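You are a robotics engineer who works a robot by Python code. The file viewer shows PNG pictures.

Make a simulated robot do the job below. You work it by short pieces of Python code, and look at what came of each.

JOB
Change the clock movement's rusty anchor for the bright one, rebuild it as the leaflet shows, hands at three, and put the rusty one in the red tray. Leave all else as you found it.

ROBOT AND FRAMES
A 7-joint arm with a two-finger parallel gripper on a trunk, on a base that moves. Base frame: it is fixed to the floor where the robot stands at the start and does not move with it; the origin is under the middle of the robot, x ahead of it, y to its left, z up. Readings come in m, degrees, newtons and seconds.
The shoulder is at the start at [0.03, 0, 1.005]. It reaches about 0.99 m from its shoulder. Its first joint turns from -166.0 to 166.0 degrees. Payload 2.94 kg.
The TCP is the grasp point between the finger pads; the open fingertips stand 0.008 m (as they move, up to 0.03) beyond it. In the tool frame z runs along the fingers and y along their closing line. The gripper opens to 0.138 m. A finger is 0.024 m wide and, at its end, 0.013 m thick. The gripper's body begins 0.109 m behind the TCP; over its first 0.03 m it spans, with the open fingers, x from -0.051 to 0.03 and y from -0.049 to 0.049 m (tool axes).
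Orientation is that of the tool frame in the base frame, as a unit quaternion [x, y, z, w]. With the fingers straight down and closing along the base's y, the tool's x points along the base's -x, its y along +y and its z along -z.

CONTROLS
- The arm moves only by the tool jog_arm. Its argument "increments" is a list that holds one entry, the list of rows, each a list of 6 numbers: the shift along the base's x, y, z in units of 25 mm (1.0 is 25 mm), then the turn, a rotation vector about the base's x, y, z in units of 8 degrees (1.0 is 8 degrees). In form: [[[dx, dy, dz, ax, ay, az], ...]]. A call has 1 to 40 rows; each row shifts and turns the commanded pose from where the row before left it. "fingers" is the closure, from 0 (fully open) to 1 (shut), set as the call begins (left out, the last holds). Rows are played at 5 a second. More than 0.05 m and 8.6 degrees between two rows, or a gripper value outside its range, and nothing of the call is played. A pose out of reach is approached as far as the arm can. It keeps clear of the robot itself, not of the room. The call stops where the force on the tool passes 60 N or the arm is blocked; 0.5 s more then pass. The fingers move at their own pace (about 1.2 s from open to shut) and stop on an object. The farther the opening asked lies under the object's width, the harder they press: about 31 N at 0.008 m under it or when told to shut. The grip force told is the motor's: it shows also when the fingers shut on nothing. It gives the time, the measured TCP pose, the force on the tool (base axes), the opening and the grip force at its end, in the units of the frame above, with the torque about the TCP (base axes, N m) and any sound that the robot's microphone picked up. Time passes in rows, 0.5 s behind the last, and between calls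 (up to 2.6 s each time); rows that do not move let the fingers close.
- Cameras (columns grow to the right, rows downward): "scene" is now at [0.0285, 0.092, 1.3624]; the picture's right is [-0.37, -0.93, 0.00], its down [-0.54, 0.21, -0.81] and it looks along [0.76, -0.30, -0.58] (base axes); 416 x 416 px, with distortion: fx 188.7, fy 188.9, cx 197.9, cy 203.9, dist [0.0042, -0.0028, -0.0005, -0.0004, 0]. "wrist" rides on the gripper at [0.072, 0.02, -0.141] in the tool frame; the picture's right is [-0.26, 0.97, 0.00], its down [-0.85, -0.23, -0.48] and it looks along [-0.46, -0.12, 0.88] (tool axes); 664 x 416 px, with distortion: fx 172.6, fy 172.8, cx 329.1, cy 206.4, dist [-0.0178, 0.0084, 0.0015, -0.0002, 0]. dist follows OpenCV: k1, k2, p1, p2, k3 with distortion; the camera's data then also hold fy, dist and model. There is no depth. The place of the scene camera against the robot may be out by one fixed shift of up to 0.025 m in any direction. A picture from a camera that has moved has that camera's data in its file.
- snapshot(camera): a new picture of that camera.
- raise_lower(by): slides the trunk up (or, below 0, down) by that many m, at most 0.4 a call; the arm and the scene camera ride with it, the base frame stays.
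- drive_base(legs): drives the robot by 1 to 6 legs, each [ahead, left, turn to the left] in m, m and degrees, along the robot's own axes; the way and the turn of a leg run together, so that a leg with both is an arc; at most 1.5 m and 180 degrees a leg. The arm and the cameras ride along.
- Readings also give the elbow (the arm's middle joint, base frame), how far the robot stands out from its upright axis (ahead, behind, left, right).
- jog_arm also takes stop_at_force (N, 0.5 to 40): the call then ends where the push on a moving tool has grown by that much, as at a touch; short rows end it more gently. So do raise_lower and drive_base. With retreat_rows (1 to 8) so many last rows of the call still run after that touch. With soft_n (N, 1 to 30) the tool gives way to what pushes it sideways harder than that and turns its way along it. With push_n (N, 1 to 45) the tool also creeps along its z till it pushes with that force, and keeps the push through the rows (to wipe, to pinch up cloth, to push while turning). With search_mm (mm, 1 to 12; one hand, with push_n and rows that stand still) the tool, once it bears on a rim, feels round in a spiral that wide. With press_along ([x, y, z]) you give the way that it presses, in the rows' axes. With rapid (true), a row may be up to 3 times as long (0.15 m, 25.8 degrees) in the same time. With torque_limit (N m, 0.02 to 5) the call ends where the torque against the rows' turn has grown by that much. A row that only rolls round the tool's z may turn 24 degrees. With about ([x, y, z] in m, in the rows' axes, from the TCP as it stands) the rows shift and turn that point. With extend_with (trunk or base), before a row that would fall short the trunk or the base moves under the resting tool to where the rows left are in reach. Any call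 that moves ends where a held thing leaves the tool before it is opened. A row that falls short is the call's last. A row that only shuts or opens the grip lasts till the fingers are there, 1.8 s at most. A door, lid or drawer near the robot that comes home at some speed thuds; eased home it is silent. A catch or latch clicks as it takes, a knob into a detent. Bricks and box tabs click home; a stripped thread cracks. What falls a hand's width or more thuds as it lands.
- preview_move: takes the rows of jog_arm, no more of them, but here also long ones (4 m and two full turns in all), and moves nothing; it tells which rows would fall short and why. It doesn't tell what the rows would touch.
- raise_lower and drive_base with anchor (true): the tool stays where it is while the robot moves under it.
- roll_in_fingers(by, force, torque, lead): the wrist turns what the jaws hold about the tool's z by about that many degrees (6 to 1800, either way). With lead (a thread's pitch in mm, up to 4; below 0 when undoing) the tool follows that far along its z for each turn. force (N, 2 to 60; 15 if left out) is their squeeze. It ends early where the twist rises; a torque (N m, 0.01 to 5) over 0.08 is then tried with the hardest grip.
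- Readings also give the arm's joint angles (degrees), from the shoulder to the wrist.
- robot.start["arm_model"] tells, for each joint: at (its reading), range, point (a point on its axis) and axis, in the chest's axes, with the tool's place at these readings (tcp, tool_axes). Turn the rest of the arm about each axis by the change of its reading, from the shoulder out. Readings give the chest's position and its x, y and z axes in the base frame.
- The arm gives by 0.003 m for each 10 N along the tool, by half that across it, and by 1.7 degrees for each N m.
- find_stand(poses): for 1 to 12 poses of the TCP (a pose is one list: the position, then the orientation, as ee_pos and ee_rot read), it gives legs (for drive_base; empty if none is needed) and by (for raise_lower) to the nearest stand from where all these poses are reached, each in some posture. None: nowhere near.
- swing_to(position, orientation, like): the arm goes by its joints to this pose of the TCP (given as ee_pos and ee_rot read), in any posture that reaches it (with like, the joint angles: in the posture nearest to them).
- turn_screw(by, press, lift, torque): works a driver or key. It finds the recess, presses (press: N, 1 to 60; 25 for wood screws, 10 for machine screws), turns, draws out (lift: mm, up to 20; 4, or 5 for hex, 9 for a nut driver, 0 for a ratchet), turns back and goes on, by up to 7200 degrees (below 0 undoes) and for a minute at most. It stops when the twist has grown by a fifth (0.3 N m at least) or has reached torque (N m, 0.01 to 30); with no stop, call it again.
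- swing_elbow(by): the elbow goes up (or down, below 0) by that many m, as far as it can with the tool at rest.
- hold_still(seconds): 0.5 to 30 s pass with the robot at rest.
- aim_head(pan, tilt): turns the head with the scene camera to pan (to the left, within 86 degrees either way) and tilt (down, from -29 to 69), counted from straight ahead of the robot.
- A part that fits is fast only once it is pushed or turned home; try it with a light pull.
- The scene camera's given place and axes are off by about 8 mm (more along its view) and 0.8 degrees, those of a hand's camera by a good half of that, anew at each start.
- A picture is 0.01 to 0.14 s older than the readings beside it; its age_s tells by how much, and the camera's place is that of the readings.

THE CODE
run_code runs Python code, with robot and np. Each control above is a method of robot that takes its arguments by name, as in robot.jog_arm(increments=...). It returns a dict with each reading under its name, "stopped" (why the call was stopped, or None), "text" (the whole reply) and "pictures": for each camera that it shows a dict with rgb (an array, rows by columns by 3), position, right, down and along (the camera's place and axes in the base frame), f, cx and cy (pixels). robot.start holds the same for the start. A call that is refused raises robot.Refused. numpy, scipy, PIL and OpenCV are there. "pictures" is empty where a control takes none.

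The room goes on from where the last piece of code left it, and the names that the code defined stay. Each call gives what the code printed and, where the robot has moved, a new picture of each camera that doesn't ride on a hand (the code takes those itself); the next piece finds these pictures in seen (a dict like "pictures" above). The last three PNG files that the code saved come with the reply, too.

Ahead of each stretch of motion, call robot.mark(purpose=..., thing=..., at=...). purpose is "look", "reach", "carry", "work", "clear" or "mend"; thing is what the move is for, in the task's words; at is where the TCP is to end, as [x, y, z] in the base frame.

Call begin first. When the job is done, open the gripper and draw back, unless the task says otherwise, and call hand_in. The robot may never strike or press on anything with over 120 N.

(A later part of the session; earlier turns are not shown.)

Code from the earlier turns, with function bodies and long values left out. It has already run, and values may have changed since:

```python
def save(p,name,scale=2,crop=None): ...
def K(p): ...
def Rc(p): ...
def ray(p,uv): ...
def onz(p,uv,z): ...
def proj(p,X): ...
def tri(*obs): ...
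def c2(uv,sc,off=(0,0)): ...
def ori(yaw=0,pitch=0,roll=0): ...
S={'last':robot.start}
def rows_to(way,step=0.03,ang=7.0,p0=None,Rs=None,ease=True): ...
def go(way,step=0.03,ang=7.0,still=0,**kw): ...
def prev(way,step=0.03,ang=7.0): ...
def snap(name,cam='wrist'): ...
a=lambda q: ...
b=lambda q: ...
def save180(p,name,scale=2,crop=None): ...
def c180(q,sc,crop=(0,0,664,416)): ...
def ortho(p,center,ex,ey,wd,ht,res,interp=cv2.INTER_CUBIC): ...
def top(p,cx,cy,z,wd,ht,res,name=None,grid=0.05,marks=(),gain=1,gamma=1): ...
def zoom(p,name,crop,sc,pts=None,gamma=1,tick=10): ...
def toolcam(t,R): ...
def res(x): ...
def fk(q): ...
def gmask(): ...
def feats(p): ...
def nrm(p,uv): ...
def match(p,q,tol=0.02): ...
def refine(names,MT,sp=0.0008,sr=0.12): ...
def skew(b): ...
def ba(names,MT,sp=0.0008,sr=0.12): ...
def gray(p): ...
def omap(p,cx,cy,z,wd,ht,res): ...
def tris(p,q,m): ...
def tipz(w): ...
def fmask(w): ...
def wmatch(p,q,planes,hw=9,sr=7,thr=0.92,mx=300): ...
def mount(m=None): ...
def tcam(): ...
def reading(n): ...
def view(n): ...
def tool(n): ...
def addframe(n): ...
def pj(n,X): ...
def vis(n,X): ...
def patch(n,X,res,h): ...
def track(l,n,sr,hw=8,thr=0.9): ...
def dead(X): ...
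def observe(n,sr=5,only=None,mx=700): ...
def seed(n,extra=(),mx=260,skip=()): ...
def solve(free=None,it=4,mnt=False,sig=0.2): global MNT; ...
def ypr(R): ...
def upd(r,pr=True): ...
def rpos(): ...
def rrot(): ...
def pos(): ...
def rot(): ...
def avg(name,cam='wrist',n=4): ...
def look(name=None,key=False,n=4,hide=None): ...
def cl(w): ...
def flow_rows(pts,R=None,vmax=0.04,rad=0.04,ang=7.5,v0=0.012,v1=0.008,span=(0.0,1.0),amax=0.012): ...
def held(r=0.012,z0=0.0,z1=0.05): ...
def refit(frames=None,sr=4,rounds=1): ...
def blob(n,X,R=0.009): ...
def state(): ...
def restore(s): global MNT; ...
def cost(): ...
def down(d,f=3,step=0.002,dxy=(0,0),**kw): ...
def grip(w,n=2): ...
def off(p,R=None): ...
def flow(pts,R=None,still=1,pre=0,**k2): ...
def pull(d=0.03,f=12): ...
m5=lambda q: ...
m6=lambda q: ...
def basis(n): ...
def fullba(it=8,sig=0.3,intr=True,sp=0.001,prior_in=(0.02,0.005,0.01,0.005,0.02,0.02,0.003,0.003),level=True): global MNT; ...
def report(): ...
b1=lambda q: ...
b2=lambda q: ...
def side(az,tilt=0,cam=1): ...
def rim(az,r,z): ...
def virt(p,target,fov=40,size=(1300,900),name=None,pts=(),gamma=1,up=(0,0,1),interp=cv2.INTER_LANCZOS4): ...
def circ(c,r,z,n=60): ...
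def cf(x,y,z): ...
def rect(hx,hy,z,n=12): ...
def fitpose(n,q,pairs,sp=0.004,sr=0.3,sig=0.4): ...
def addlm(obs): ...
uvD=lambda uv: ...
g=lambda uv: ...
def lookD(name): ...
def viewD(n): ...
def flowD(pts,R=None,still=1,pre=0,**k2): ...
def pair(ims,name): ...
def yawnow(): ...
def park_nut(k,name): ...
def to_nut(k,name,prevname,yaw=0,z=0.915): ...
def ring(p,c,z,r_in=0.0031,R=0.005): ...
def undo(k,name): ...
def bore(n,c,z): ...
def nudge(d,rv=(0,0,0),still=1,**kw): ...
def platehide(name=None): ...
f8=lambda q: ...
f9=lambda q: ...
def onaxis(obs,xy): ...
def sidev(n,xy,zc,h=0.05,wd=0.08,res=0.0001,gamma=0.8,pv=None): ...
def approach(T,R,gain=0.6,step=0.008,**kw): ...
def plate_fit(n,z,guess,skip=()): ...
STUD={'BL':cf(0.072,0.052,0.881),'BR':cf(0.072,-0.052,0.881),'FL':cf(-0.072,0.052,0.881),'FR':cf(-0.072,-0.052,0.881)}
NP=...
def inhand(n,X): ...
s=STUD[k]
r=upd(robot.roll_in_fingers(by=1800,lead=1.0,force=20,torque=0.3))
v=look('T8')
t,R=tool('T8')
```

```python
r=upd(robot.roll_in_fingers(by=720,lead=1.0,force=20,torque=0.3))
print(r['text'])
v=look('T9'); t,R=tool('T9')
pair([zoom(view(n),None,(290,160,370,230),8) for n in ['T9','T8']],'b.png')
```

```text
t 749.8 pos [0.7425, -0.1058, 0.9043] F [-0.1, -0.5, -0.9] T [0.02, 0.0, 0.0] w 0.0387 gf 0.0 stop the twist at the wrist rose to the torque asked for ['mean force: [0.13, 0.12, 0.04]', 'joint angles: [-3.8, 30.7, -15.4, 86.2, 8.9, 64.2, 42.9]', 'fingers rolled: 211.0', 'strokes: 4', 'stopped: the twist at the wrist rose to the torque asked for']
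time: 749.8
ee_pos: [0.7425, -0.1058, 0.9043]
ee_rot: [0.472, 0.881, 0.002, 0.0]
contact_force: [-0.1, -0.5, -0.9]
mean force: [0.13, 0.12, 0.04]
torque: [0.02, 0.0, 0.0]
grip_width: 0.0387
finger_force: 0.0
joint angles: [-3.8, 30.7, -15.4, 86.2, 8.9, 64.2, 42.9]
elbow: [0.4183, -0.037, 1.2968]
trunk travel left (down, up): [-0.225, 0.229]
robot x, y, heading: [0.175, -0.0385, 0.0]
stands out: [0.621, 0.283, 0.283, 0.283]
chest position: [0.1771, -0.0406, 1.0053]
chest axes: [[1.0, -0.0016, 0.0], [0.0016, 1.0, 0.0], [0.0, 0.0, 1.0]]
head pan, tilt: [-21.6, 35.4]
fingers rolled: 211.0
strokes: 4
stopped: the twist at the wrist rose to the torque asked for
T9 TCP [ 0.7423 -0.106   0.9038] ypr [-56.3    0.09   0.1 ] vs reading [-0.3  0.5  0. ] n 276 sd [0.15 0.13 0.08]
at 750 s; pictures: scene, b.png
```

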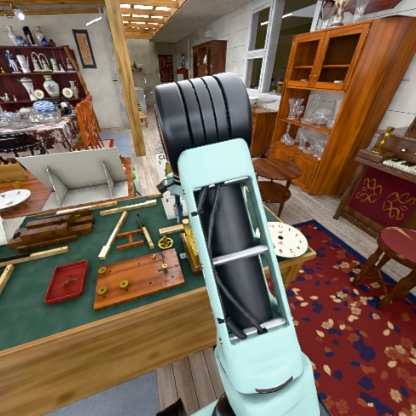

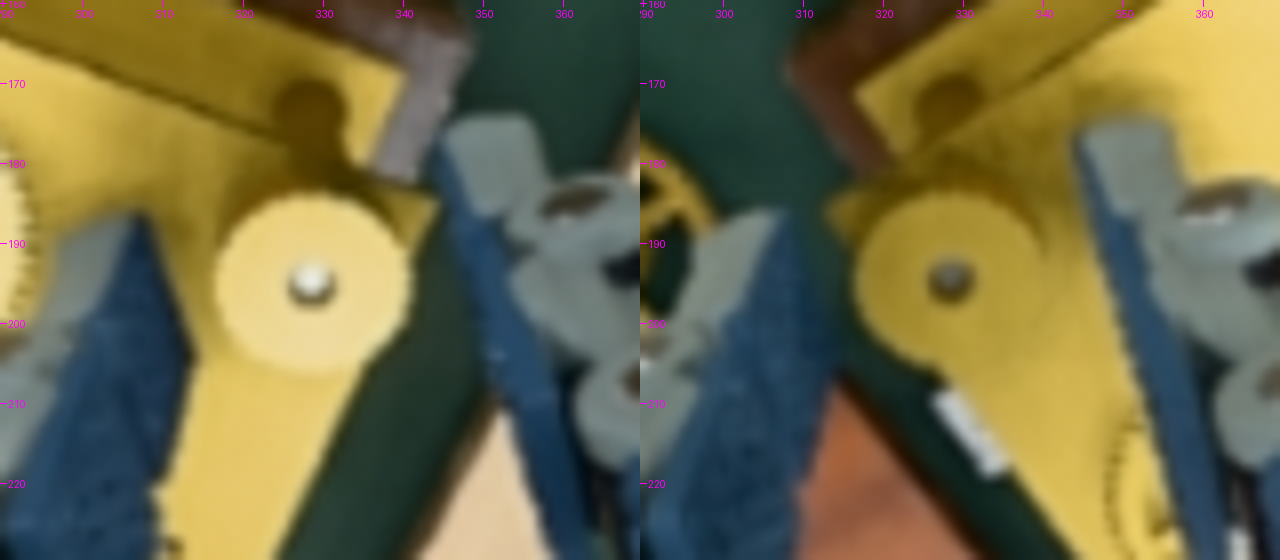

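```python
print([np.round(onz(view('T1'),uv,0.80),3) for uv in [(435,102),(432,205)]])
def fetch(k,nm,via):
    x,y=NP[k]; p=pos()
    robot.mark(purpose='reach',thing='thumb nut',at=[float(x),float(y),0.8265])
    flow([[p[0],p[1],via[0][2]]]+via[1:]+[[x,y,0.90],[x,y,0.846]],ori(0),span=(0.15,0.85),fingers=cl(0.042),still=2)
    v=look(nm); print('nut',blob(nm,[x,y,0.803],0.007)); return v
k='FR'
v=fetch(k,'U1',[[0,0,0.965],[0.67,0.08,0.955]])
save(v,'a.png',2)
s=STUD['BL']
pair([sidev(n,s[:2],0.875,h=0.025,wd=0.06) for n in ['U1','H5']],'b.png')
```

```text
[array([0.647, 0.259, 0.8  ]), array([0.762, 0.256, 0.8  ])]
t 753.1 pos [0.6219, 0.2043, 0.8461] F [-1.0, -1.0, 0.8] T [-0.03, -0.01, 0.01] w 0.042 gf 0.0 stop None ['mean force: [0.01, 0.27, 0.14]', 'joint angles: [-28.0, 26.2, 3.0, 102.9, -1.3, 51.0, 31.8]']
U1 TCP [0.6221 0.2043 0.8466] ypr [-0.28 -0.27  0.17] vs reading [-0.4  0.1 -0.8] n 264 sd [0.1  0.13 0.08]
nut [0.6241 0.2056 0.803 ]
at 753 s; pictures: scene, a.png, b.png
```

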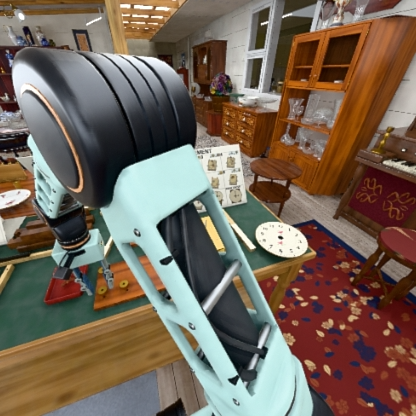

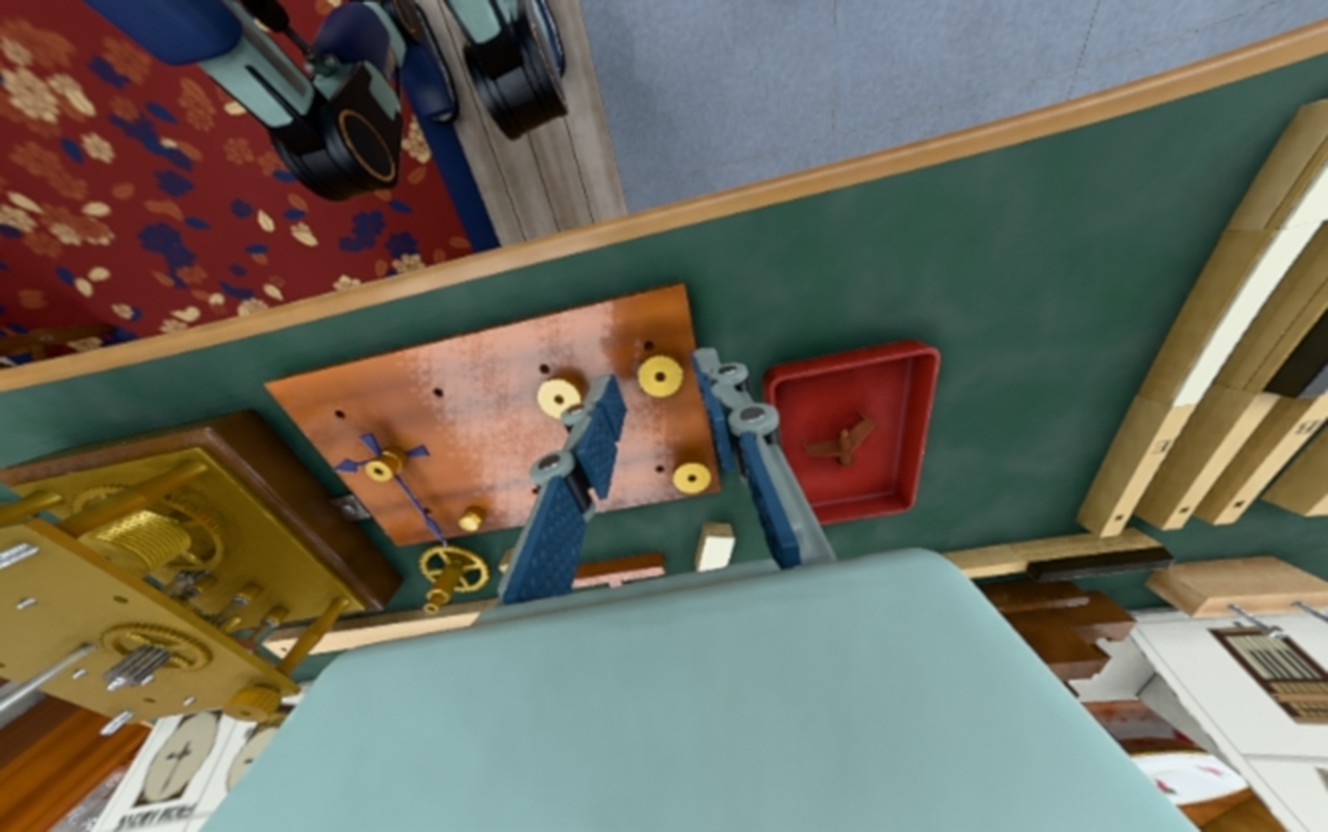

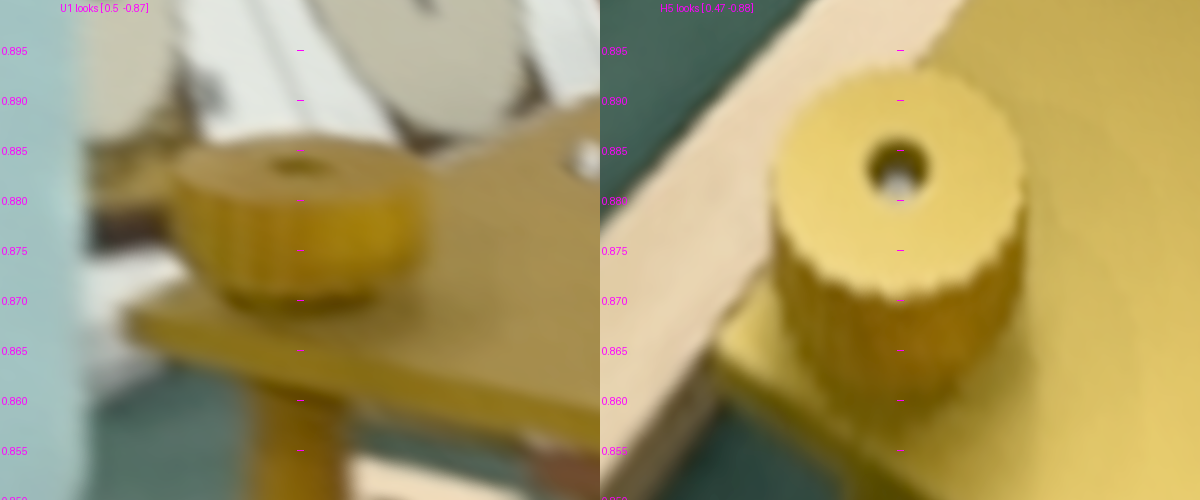

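```python
def take(k,nm,gain=0.6):
    approach([*NP[k],0.8265],ori(0),gain=gain,still=0)
    grip(0.014,2)
    v=look(nm); b,o=inhand(nm,[*NP[k],0.803]); print('nut',b,'in hand',o); return o
o=take('FR','U2',0.6)
zoom(view('U2'),'a.png',(280,150,400,260),6)
```

```text
t 754.0 pos [0.6241, 0.2058, 0.8274] F [1.0, 0.1, 0.0] T [-0.02, -0.02, 0.01] w 0.042 gf 0.0 stop None ['joint angles: [-28.3, 28.2, 2.9, 103.5, -1.8, 48.3, 31.8]']
t 755.0 pos [0.624, 0.2057, 0.8276] F [-1.1, 0.0, 0.0] T [-0.03, 0.01, 0.01] w 0.0259 gf 31.5 stop None ['mean force: [0.1, 0.02, 0.0]', 'joint angles: [-28.3, 28.1, 2.9, 103.5, -1.8, 48.3, 31.8]']
U2 TCP [0.624  0.2053 0.8269] ypr [0.06 0.05 0.06] vs reading [-0.2 -0.2 -1.1] n 225 sd [0.09 0.12 0.07]
nut [0.6242 0.2053 0.803 ] in hand [-0.0002 -0.0001  0.0239]
at 755 s; pictures: scene, a.png
```

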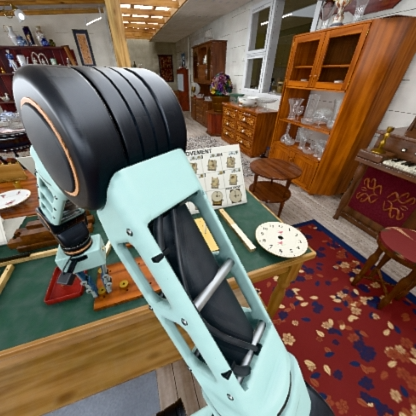

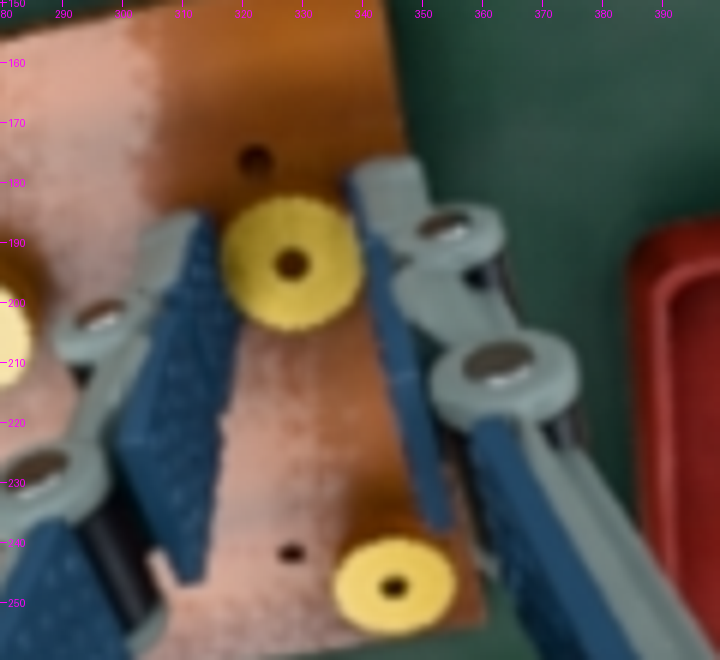

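```python
def bring(k,nm,via,o):
    s=STUD[k]; p=pos(); T=s[:2]-(ori(0)@o)[:2]
    robot.mark(purpose='carry',thing='thumb nut',at=[float(s[0]),float(s[1]),0.911])
    flow([[p[0],p[1],0.90]]+via+[[T[0],T[1],0.972],[T[0],T[1],0.9235]],ori(0),v1=0.003,amax=0.010,still=2)
    return where(k,nm,o)
def where(k,nm,o):
    v=look(nm); t,R=tool(nm); b,o2=inhand(nm,t+R@o); e=STUD[k][:2]-b[:2]; print('nut',b,'in hand',o2,'to stud mm',np.round(e*1e3,2)); return e
e=bring('FR','U3',[[0.61,0.03,0.965]],o)
save(view('U3'),'a.png',2)
```

```text
t 758.9 pos [0.5935, -0.2024, 0.9222] F [-0.2, 0.1, -0.3] T [0.01, 0.01, -0.01] w 0.0259 gf 30.8 stop None ['mean force: [-0.17, 0.0, -0.07]', 'joint angles: [8.2, 11.8, -16.3, 110.9, 4.0, 57.8, -26.4]']
U3 TCP [ 0.5934 -0.2025  0.9211] ypr [0.05 0.05 0.07] vs reading [ 0.   0.4 -0.9] n 623 sd [0.05 0.07 0.04]
nut [ 0.5939 -0.2026  0.8971] in hand [-0.0005 -0.      0.0239] to stud mm [-1.02  0.28]
at 759 s; pictures: scene, a.png
```

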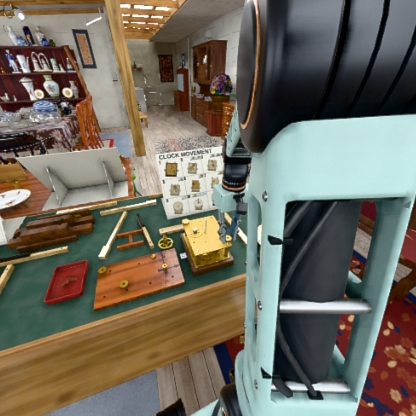

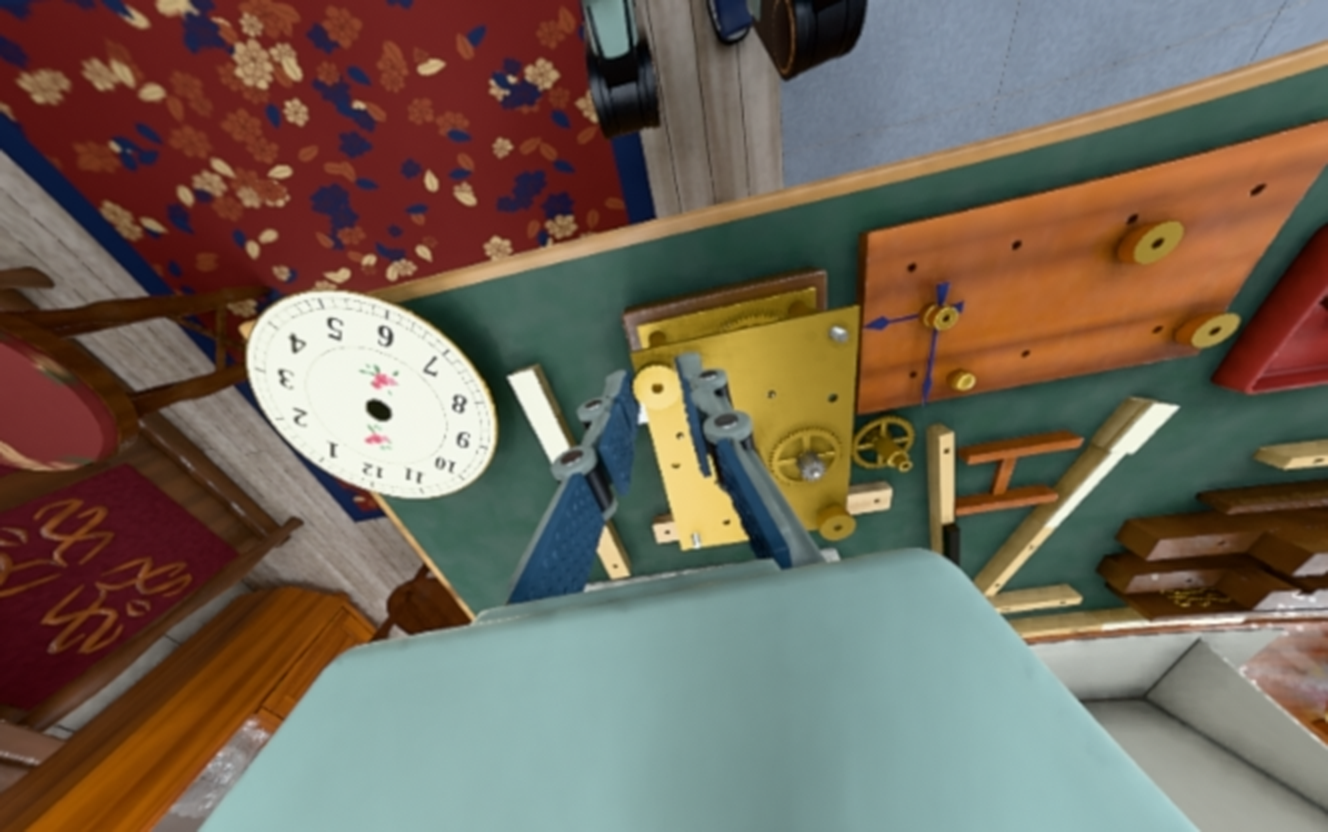

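```python
down(0.0135,f=3,step=0.0015,dxy=(-0.0007,0.0003))
e=where('FR','U4',o)
zoom(view('U4'),'a.png',(290,160,370,230),8)
```

```text
t 761.1 pos [0.593, -0.2029, 0.9096] F [0.3, -0.9, 0.0] T [-0.01, -0.01, 0.01] w 0.0259 gf 30.5 stop stopped in row 9: the force on the tool changed by as much as was asked; the commanded pose now lies on the row's line, as far along as the tool got ['joint angles: [8.3, 12.4, -16.2, 111.8, 4.3, 56.2, -26.7]', "stopped in row 9: the force on the tool changed by as much as was asked; the commanded pose now lies on the row's line, as far along as the tool got"]
U4 TCP [ 0.5927 -0.2023  0.9111] ypr [0.06 0.09 0.11] vs reading [-0.2  0.3  0.6] n 619 sd [0.05 0.07 0.04]
nut [ 0.5934 -0.2024  0.8872] in hand [-0.0007 -0.0001  0.0239] to stud mm [-0.51  0.12]
at 761 s; pictures: scene, a.png
```

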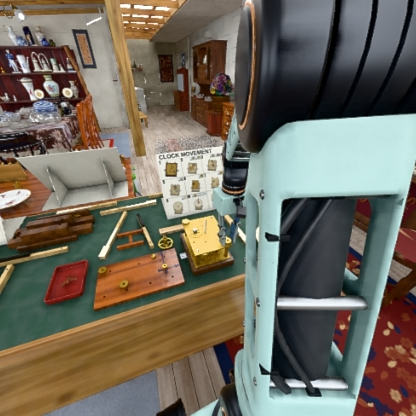

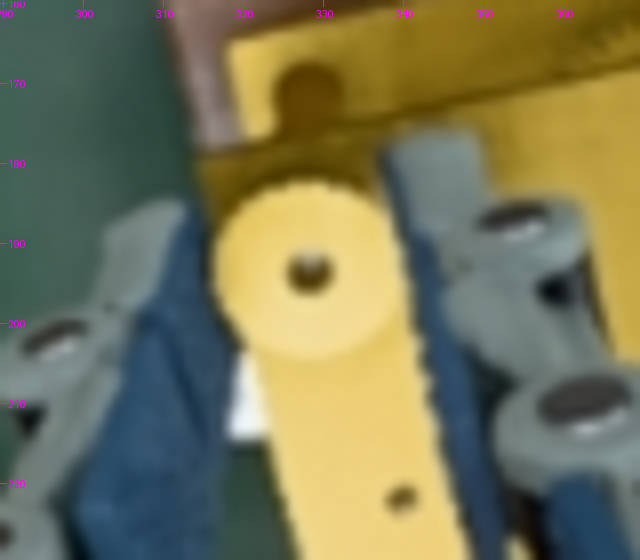

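```python
def screw(k,nm):
    s=STUD[k]; robot.mark(purpose='work',thing='thumb nut',at=[float(s[0]),float(s[1]),0.907])
    r=upd(robot.roll_in_fingers(by=1800,lead=0.9,force=20,torque=0.3))
    if r['stopped'] is None:
        r=upd(robot.roll_in_fingers(by=720,lead=0.5,force=20,torque=0.3))
    v=look(nm); return v
v=screw('FR','U5')
save(v,'a.png',2); zoom(v,'b.png',(290,160,370,230),8)
```

```text
t 828.1 pos [0.5919, -0.2028, 0.908] F [-0.5, -0.6, 0.5] T [0.02, -0.01, 0.01] w 0.0387 gf 0.0 stop None ['mean force: [-0.19, 0.2, 0.0]', 'joint angles: [-39.0, 36.5, -81.5, 112.4, 39.9, 67.0, 172.2]', 'fingers rolled: 1310.0', 'strokes: 8']
t 850.3 pos [0.5907, -0.2019, 0.9068] F [-0.7, -0.3, -0.3] T [0.01, -0.01, -0.01] w 0.0394 gf 0.1 stop it turns too hard, or the strokes slip, at about 0.27 N m ['mean force: [0.06, 0.12, -0.02]', 'joint angles: [-34.7, 27.3, -71.1, 112.5, 29.7, 61.4, 141.3]', 'fingers rolled: 140.0', 'strokes: 3', 'stopped: it turns too hard, or the strokes slip, at about 0.27 N m']
U5 TCP [ 0.5928 -0.2025  0.907 ] ypr [169.18   0.16   0.04] vs reading [ 1.3  0.2 -0.4] n 371 sd [0.13 0.09 0.04]
at 850 s; pictures: scene, a.png, b.png
```

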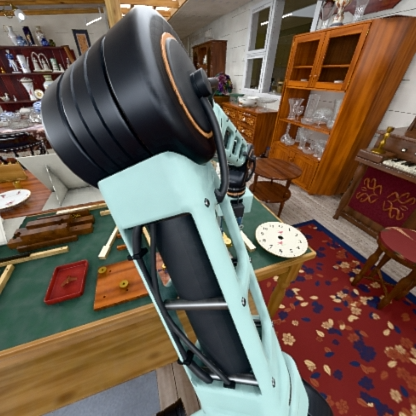

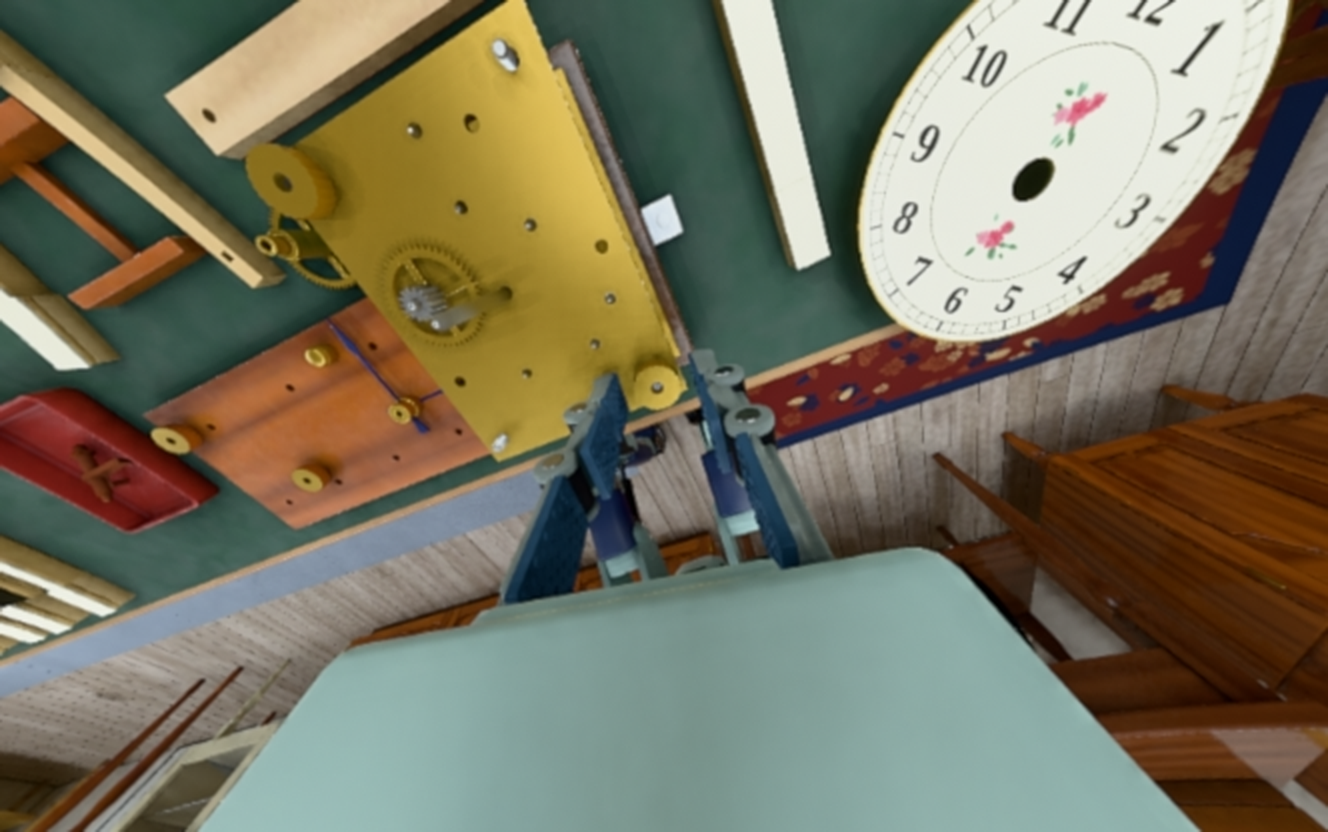

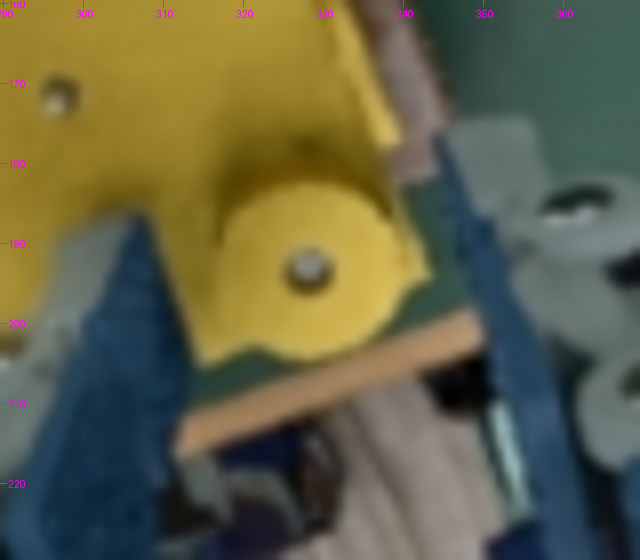

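```python
def fetch(k,nm,via,yaw):
    x,y=NP[k]; p=pos()
    robot.mark(purpose='reach',thing='thumb nut',at=[float(x),float(y),0.8265])
    flow([[p[0],p[1],via[0][2]]]+via[1:]+[[x,y,0.90],[x,y,0.846]],ori(yaw),span=(0.12,0.85),fingers=cl(0.042),v1=0.005,still=2)
    v=look(nm); b=blob(nm,[x,y,0.803],0.007); print('nut',b); return v,b
k='BR'
v,b=fetch(k,'V1',[[0,0,0.985],[0.615,-0.02,0.975]],-80)
save(v,'a.png',2)
pair([sidev(n,STUD['FR'][:2],0.875,h=0.025,wd=0.06) for n in ['V1','H5']],'b.png')
```

```text
t 855.0 pos [0.7017, 0.2058, 0.846] F [-0.6, 0.1, -1.3] T [-0.02, 0.01, 0.02] w 0.0418 gf 0.0 stop None ['mean force: [0.22, -0.1, -0.11]', 'joint angles: [-51.4, 41.3, -37.2, 86.5, 26.9, 61.4, 87.7]']
V1 TCP [0.7021 0.2069 0.8451] ypr [-79.68  -0.1   -0.08] vs reading [ 0.2  1.  -1. ] n 44 sd [0.5  0.47 0.28]
nut [0.702  0.2057 0.803 ]
at 855 s; pictures: scene, a.png, b.png
```

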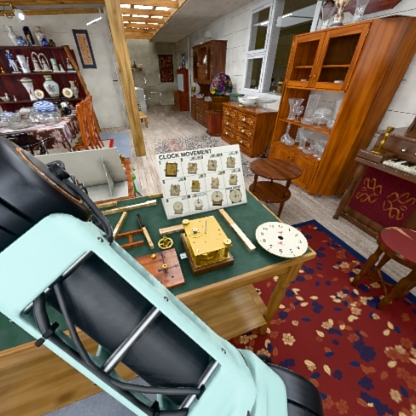

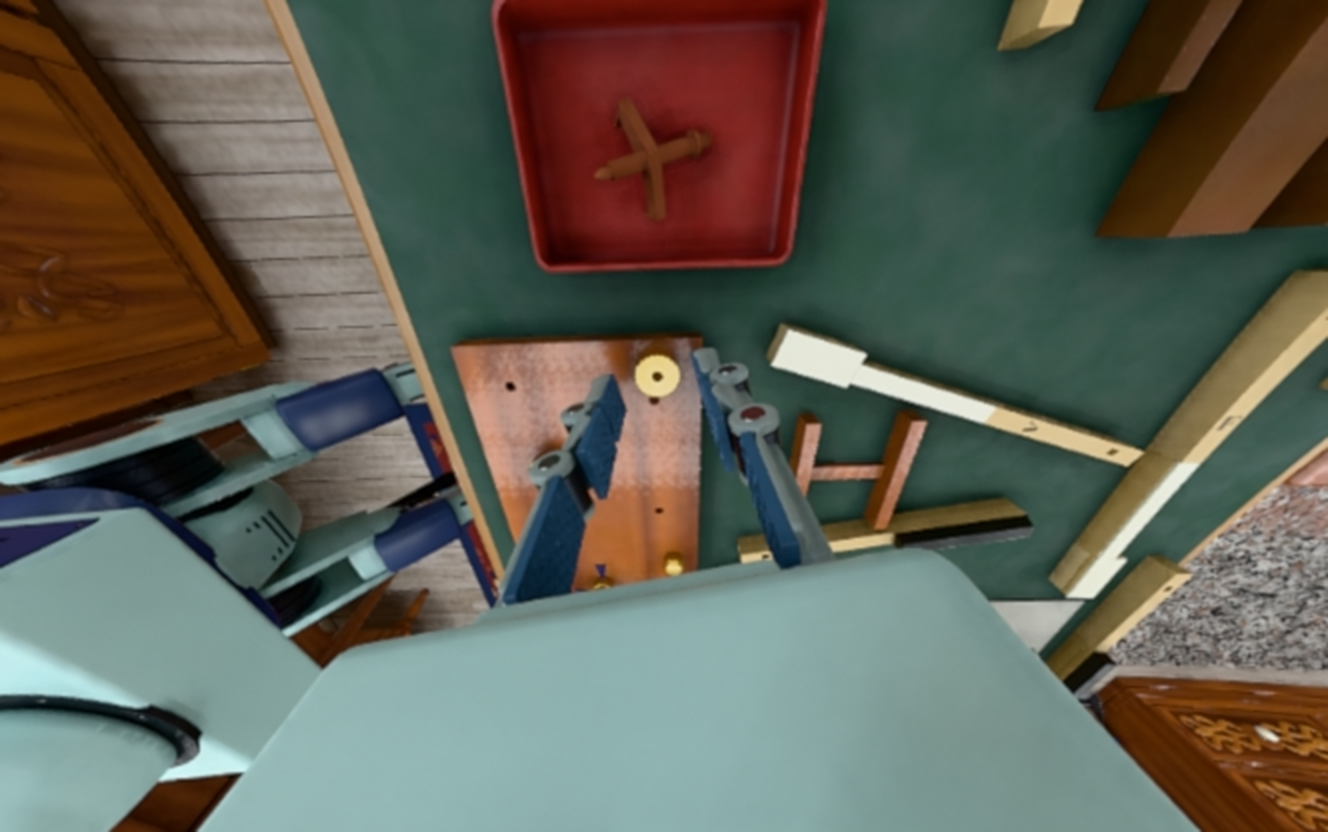

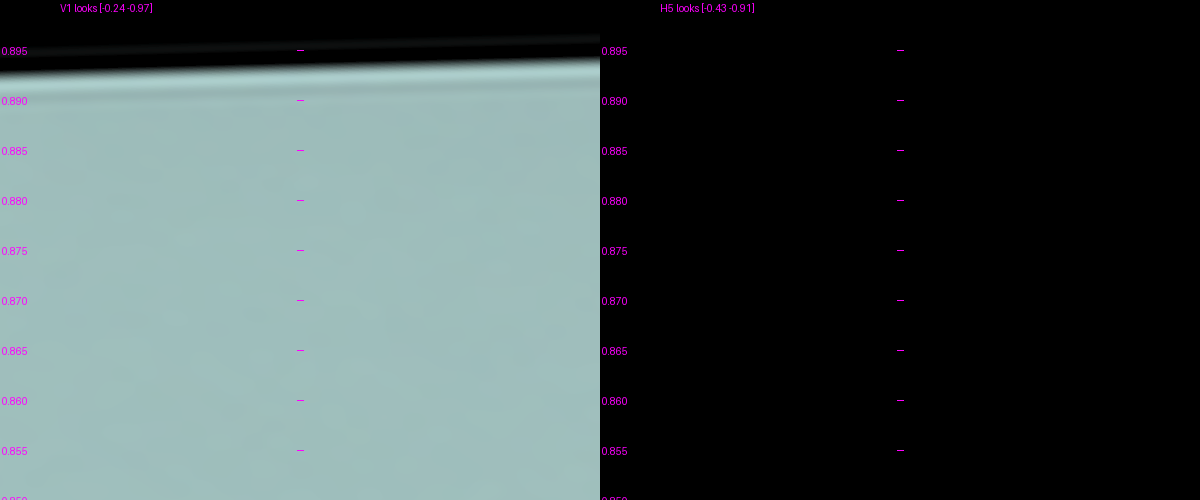

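```python
def take(k,nm,b,yaw,gain=0.6):
    approach([b[0],b[1],0.8265],ori(yaw),gain=gain,still=0)
    grip(0.014,2)
    v=look(nm); b,o=inhand(nm,[*NP[k],0.803]); print('nut',b,'in hand',o); return o
o=take('BR','V2',b,-80,0.7)
pair([zoom(view(n),None,(290,160,370,230),8) for n in ['V2','U2']],'a.png')
```

```text
t 856.0 pos [0.7015, 0.2068, 0.8269] F [-0.1, -0.7, 0.1] T [0.0, -0.02, 0.02] w 0.0418 gf 0.1 stop None ['joint angles: [-50.9, 42.5, -36.4, 87.5, 27.8, 59.2, 87.1]']
t 857.0 pos [0.7011, 0.2071, 0.827] F [1.2, -0.8, -0.5] T [-0.01, 0.02, 0.03] w 0.0252 gf 30.4 stop None ['mean force: [0.14, 0.35, 0.42]', 'joint angles: [-50.9, 42.5, -36.4, 87.4, 27.7, 59.3, 87.1]']
V2 TCP [0.7019 0.2067 0.8276] ypr [-79.74  -0.08  -0.04] vs reading [ 0.3  0.2 -0.2] n 34 sd [0.4  0.41 0.23]
nut [0.702  0.2059 0.803 ] in hand [-0.0008 -0.      0.0246]
at 857 s; pictures: scene, a.png
```

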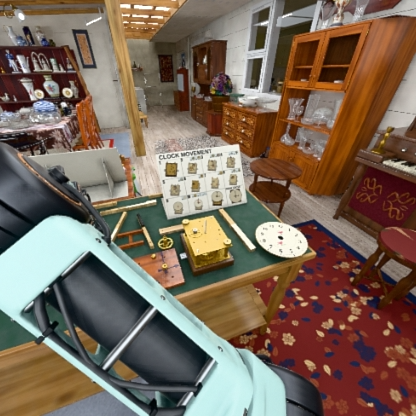

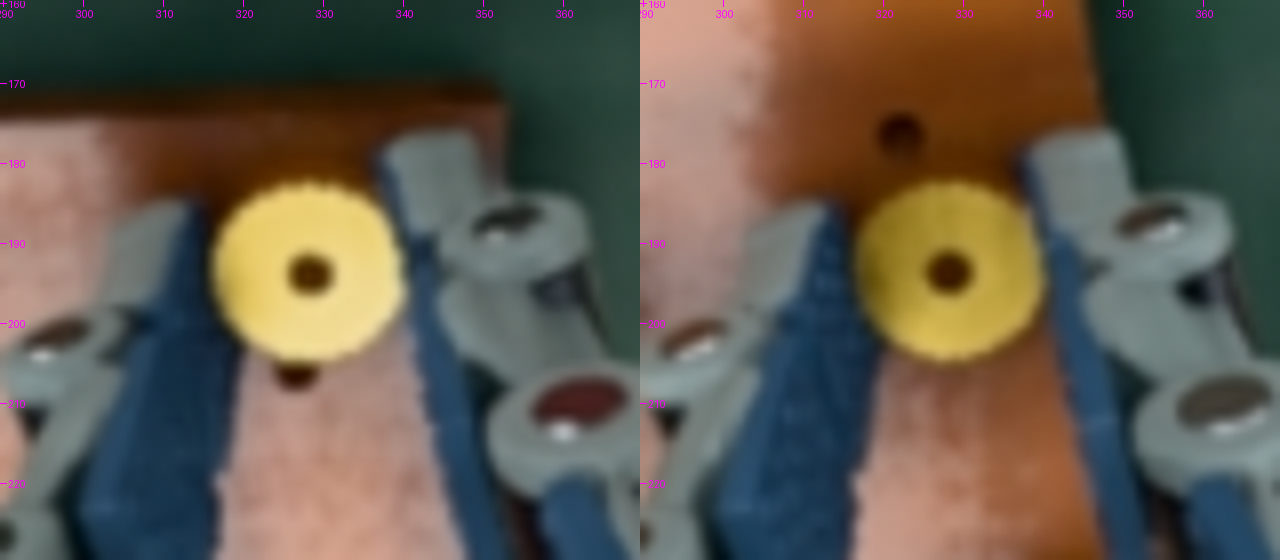

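```python
def bring(k,nm,via,o):
    s=STUD[k]; p=pos(); T=s[:2]-(ori(0)@o)[:2]
    robot.mark(purpose='carry',thing='thumb nut',at=[float(s[0]),float(s[1]),0.911])
    flow([[p[0],p[1],0.90]]+via+[[T[0],T[1],0.975],[T[0],T[1],0.9245]],ori(0),span=(0.12,0.75),v1=0.003,amax=0.010,still=2)
    return where(k,nm,o)
e=bring('BR','V3',[[0.735,0.02,0.972]],o)
save(view('V3'),'a.png',2)
```

```text
t 860.9 pos [0.7356, -0.2119, 0.9237] F [0.5, -0.1, -0.2] T [-0.02, 0.05, 0.01] w 0.0252 gf 30.2 stop None ['mean force: [0.49, -0.23, -0.31]', 'joint angles: [-0.5, 34.3, -28.1, 80.0, 16.4, 69.9, -28.8]']
V3 TCP [ 0.7353 -0.2122  0.9228] ypr [-0.34 -0.14  0.  ] vs reading [-0.2  0.  -1.3] n 537 sd [0.07 0.07 0.03]
nut [ 0.7362 -0.2123  0.8983] in hand [-0.001  -0.0002  0.0246] to stud mm [0.41 1.4 ]
at 861 s; pictures: scene, a.png
```

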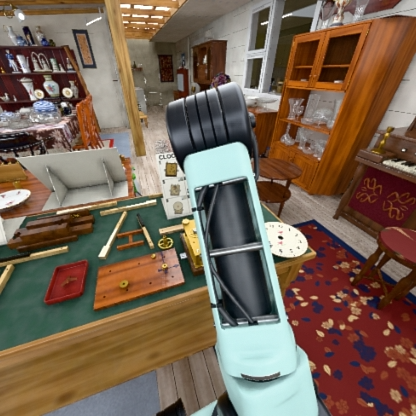

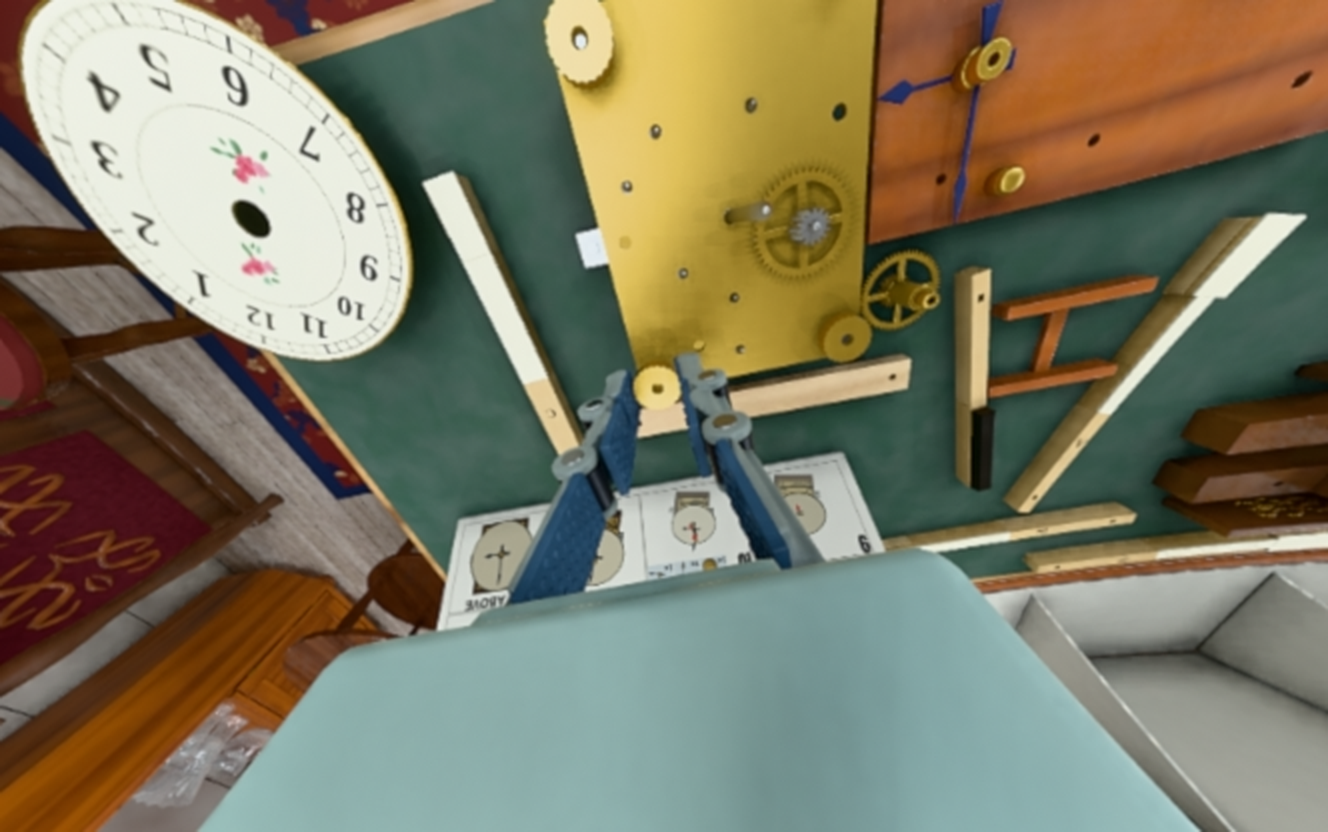

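```python
down(0.0145,f=3,step=0.0015,dxy=(0.0005,0.0012))
e=where('BR','V4',o)
zoom(view('V4'),'a.png',(290,160,370,230),8)
```

```text
t 863.5 pos [0.7363, -0.2112, 0.9116] F [-0.7, -1.4, 0.1] T [-0.02, -0.02, -0.01] w 0.0241 gf 28.5 stop stopped in row 10: the force on the tool changed by as much as was asked; the commanded pose now lies on the row's line, as far along as the tool got ['joint angles: [-1.4, 35.1, -29.1, 80.8, 17.5, 68.7, -29.4]', "stopped in row 10: the force on the tool changed by as much as was asked; the commanded pose now lies on the row's line, as far along as the tool got"]
V4 TCP [ 0.7364 -0.2107  0.9118] ypr [-0.33 -0.15  0.  ] vs reading [ 0.4 -0.1 -0.8] n 568 sd [0.06 0.06 0.02]
nut [ 0.737  -0.2107  0.8872] in hand [-0.0007 -0.0001  0.0246] to stud mm [-0.41 -0.19]
at 864 s; pictures: scene, a.png
```

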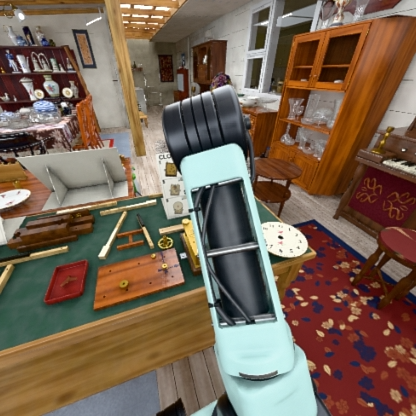

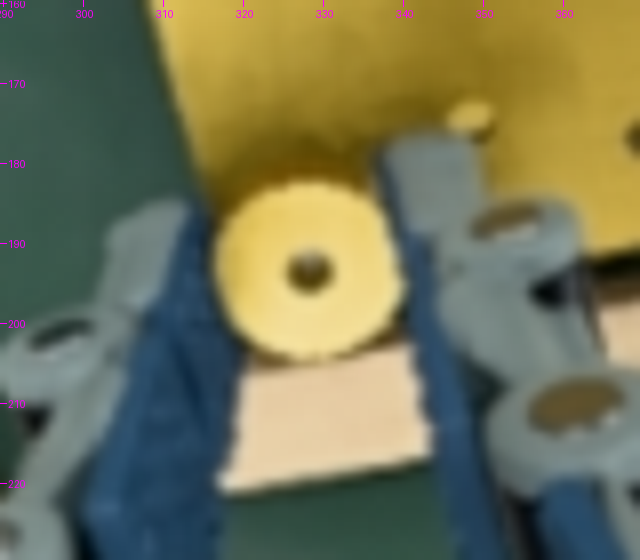

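```python
v=screw('BR','V5')
print(S['last']['text'])
save(v,'a.png',2); zoom(v,'b.png',(290,160,370,230),8)
```

```text
t 929.5 pos [0.7367, -0.2106, 0.9077] F [0.3, -0.7, 0.4] T [-0.01, 0.02, 0.01] w 0.0375 gf 0.0 stop None ['mean force: [-0.16, 0.04, 0.12]', 'joint angles: [-12.3, 40.6, -48.2, 81.6, 31.2, 71.4, 171.5]', 'fingers rolled: 1290.0', 'strokes: 8']
t 960.6 pos [0.7364, -0.2108, 0.9064] F [-0.1, 0.8, -0.8] T [-0.04, 0.02, 0.04] w 0.0375 gf 0.1 stop the twist at the wrist rose to the torque asked for ['mean force: [-0.04, -0.12, 0.14]', 'joint angles: [12.9, 32.7, -7.0, 81.5, 4.1, 66.2, 0.7]', 'fingers rolled: 228.0', 'strokes: 4', 'stopped: the twist at the wrist rose to the torque asked for']
V5 TCP [ 0.7361 -0.2103  0.9062] ypr [-21.28  -0.07  -0.05] vs reading [ 0.3  0.3 -0.5] n 470 sd [0.06 0.08 0.04]
time: 960.6
ee_pos: [0.7364, -0.2108, 0.9064]
ee_rot: [0.185, 0.983, 0.001, 0.0]
contact_force: [-0.1, 0.8, -0.8]
mean force: [-0.04, -0.12, 0.14]
torque: [-0.04, 0.02, 0.04]
grip_width: 0.0375
finger_force: 0.1
joint angles: [12.9, 32.7, -7.0, 81.5, 4.1, 66.2, 0.7]
elbow: [0.4251, -0.0938, 1.2877]
trunk travel left (down, up): [-0.225, 0.229]
robot x, y, heading: [0.175, -0.0385, 0.0]
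stands out: [0.613, 0.283, 0.283, 0.283]
chest position: [0.1761, -0.0401, 1.005]
chest axes: [[1.0, -0.0016, 0.0], [0.0016, 1.0, 0.0], [0.0, 0.0, 1.0]]
head pan, tilt: [-21.6, 35.4]
fingers rolled: 228.0
strokes: 4
stopped: the twist at the wrist rose to the torque asked for
at 961 s; pictures: scene, a.png, b.png
```

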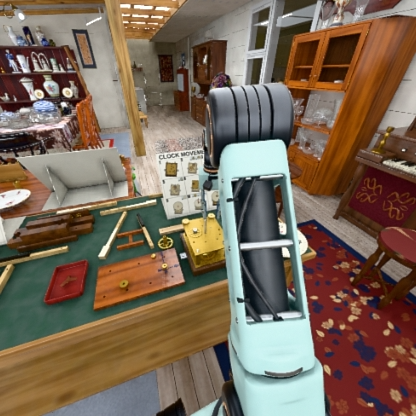

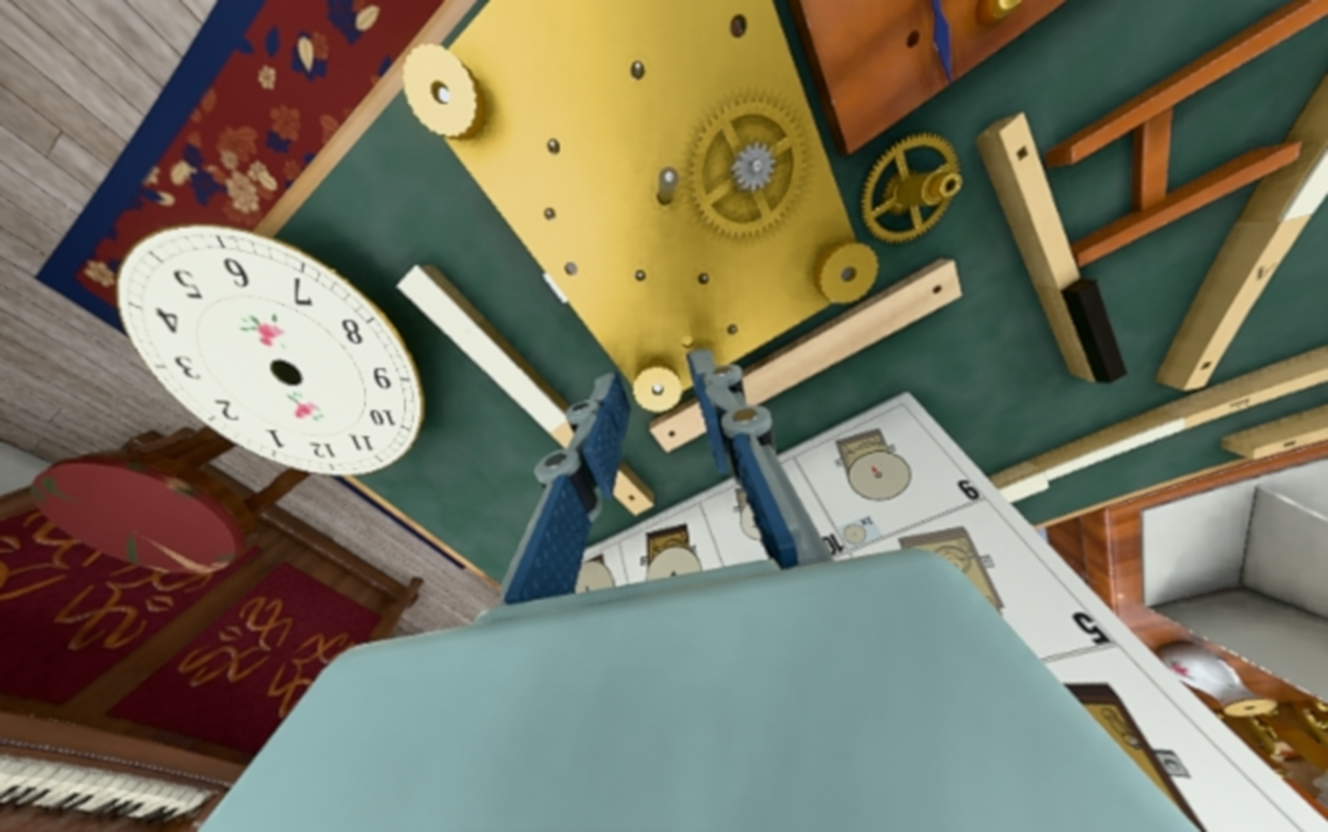

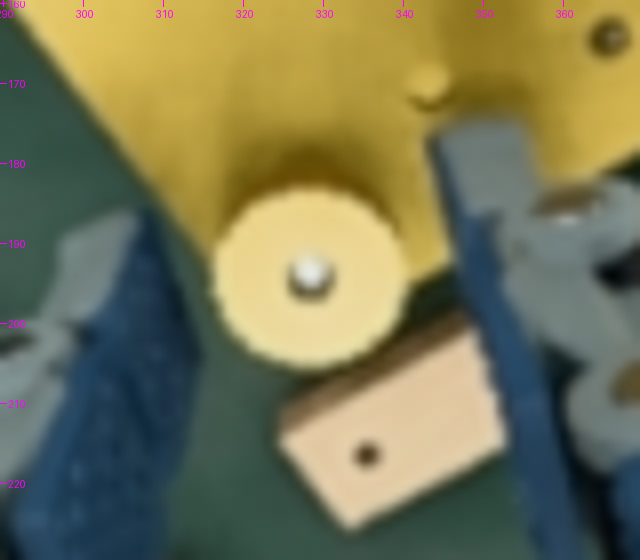

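```python
k='FL'
v,b=fetch(k,'W1',[[0,0,0.99],[0.70,-0.04,0.98]],0)
save(v,'a.png',2)
pair([sidev('W1',STUD[q][:2],0.875,h=0.025,wd=0.05) for q in ['BL','BR','FR']],'b.png')
```

```text
t 964.4 pos [0.6227, 0.1432, 0.8451] F [-0.5, -1.0, -0.2] T [0.02, 0.01, -0.03] w 0.0424 gf 0.0 stop None ['mean force: [-0.13, -0.32, -0.08]', 'joint angles: [-18.5, 22.6, 6.5, 109.1, -3.3, 48.5, 26.7]']
W1 TCP [0.6214 0.1429 0.8456] ypr [-0.06 -0.04 -0.  ] vs reading [-0.7  0.3  0.1] n 296 sd [0.09 0.1  0.06]
nut [0.6214 0.143  0.803 ]
at 964 s; pictures: scene, a.png, b.png
```

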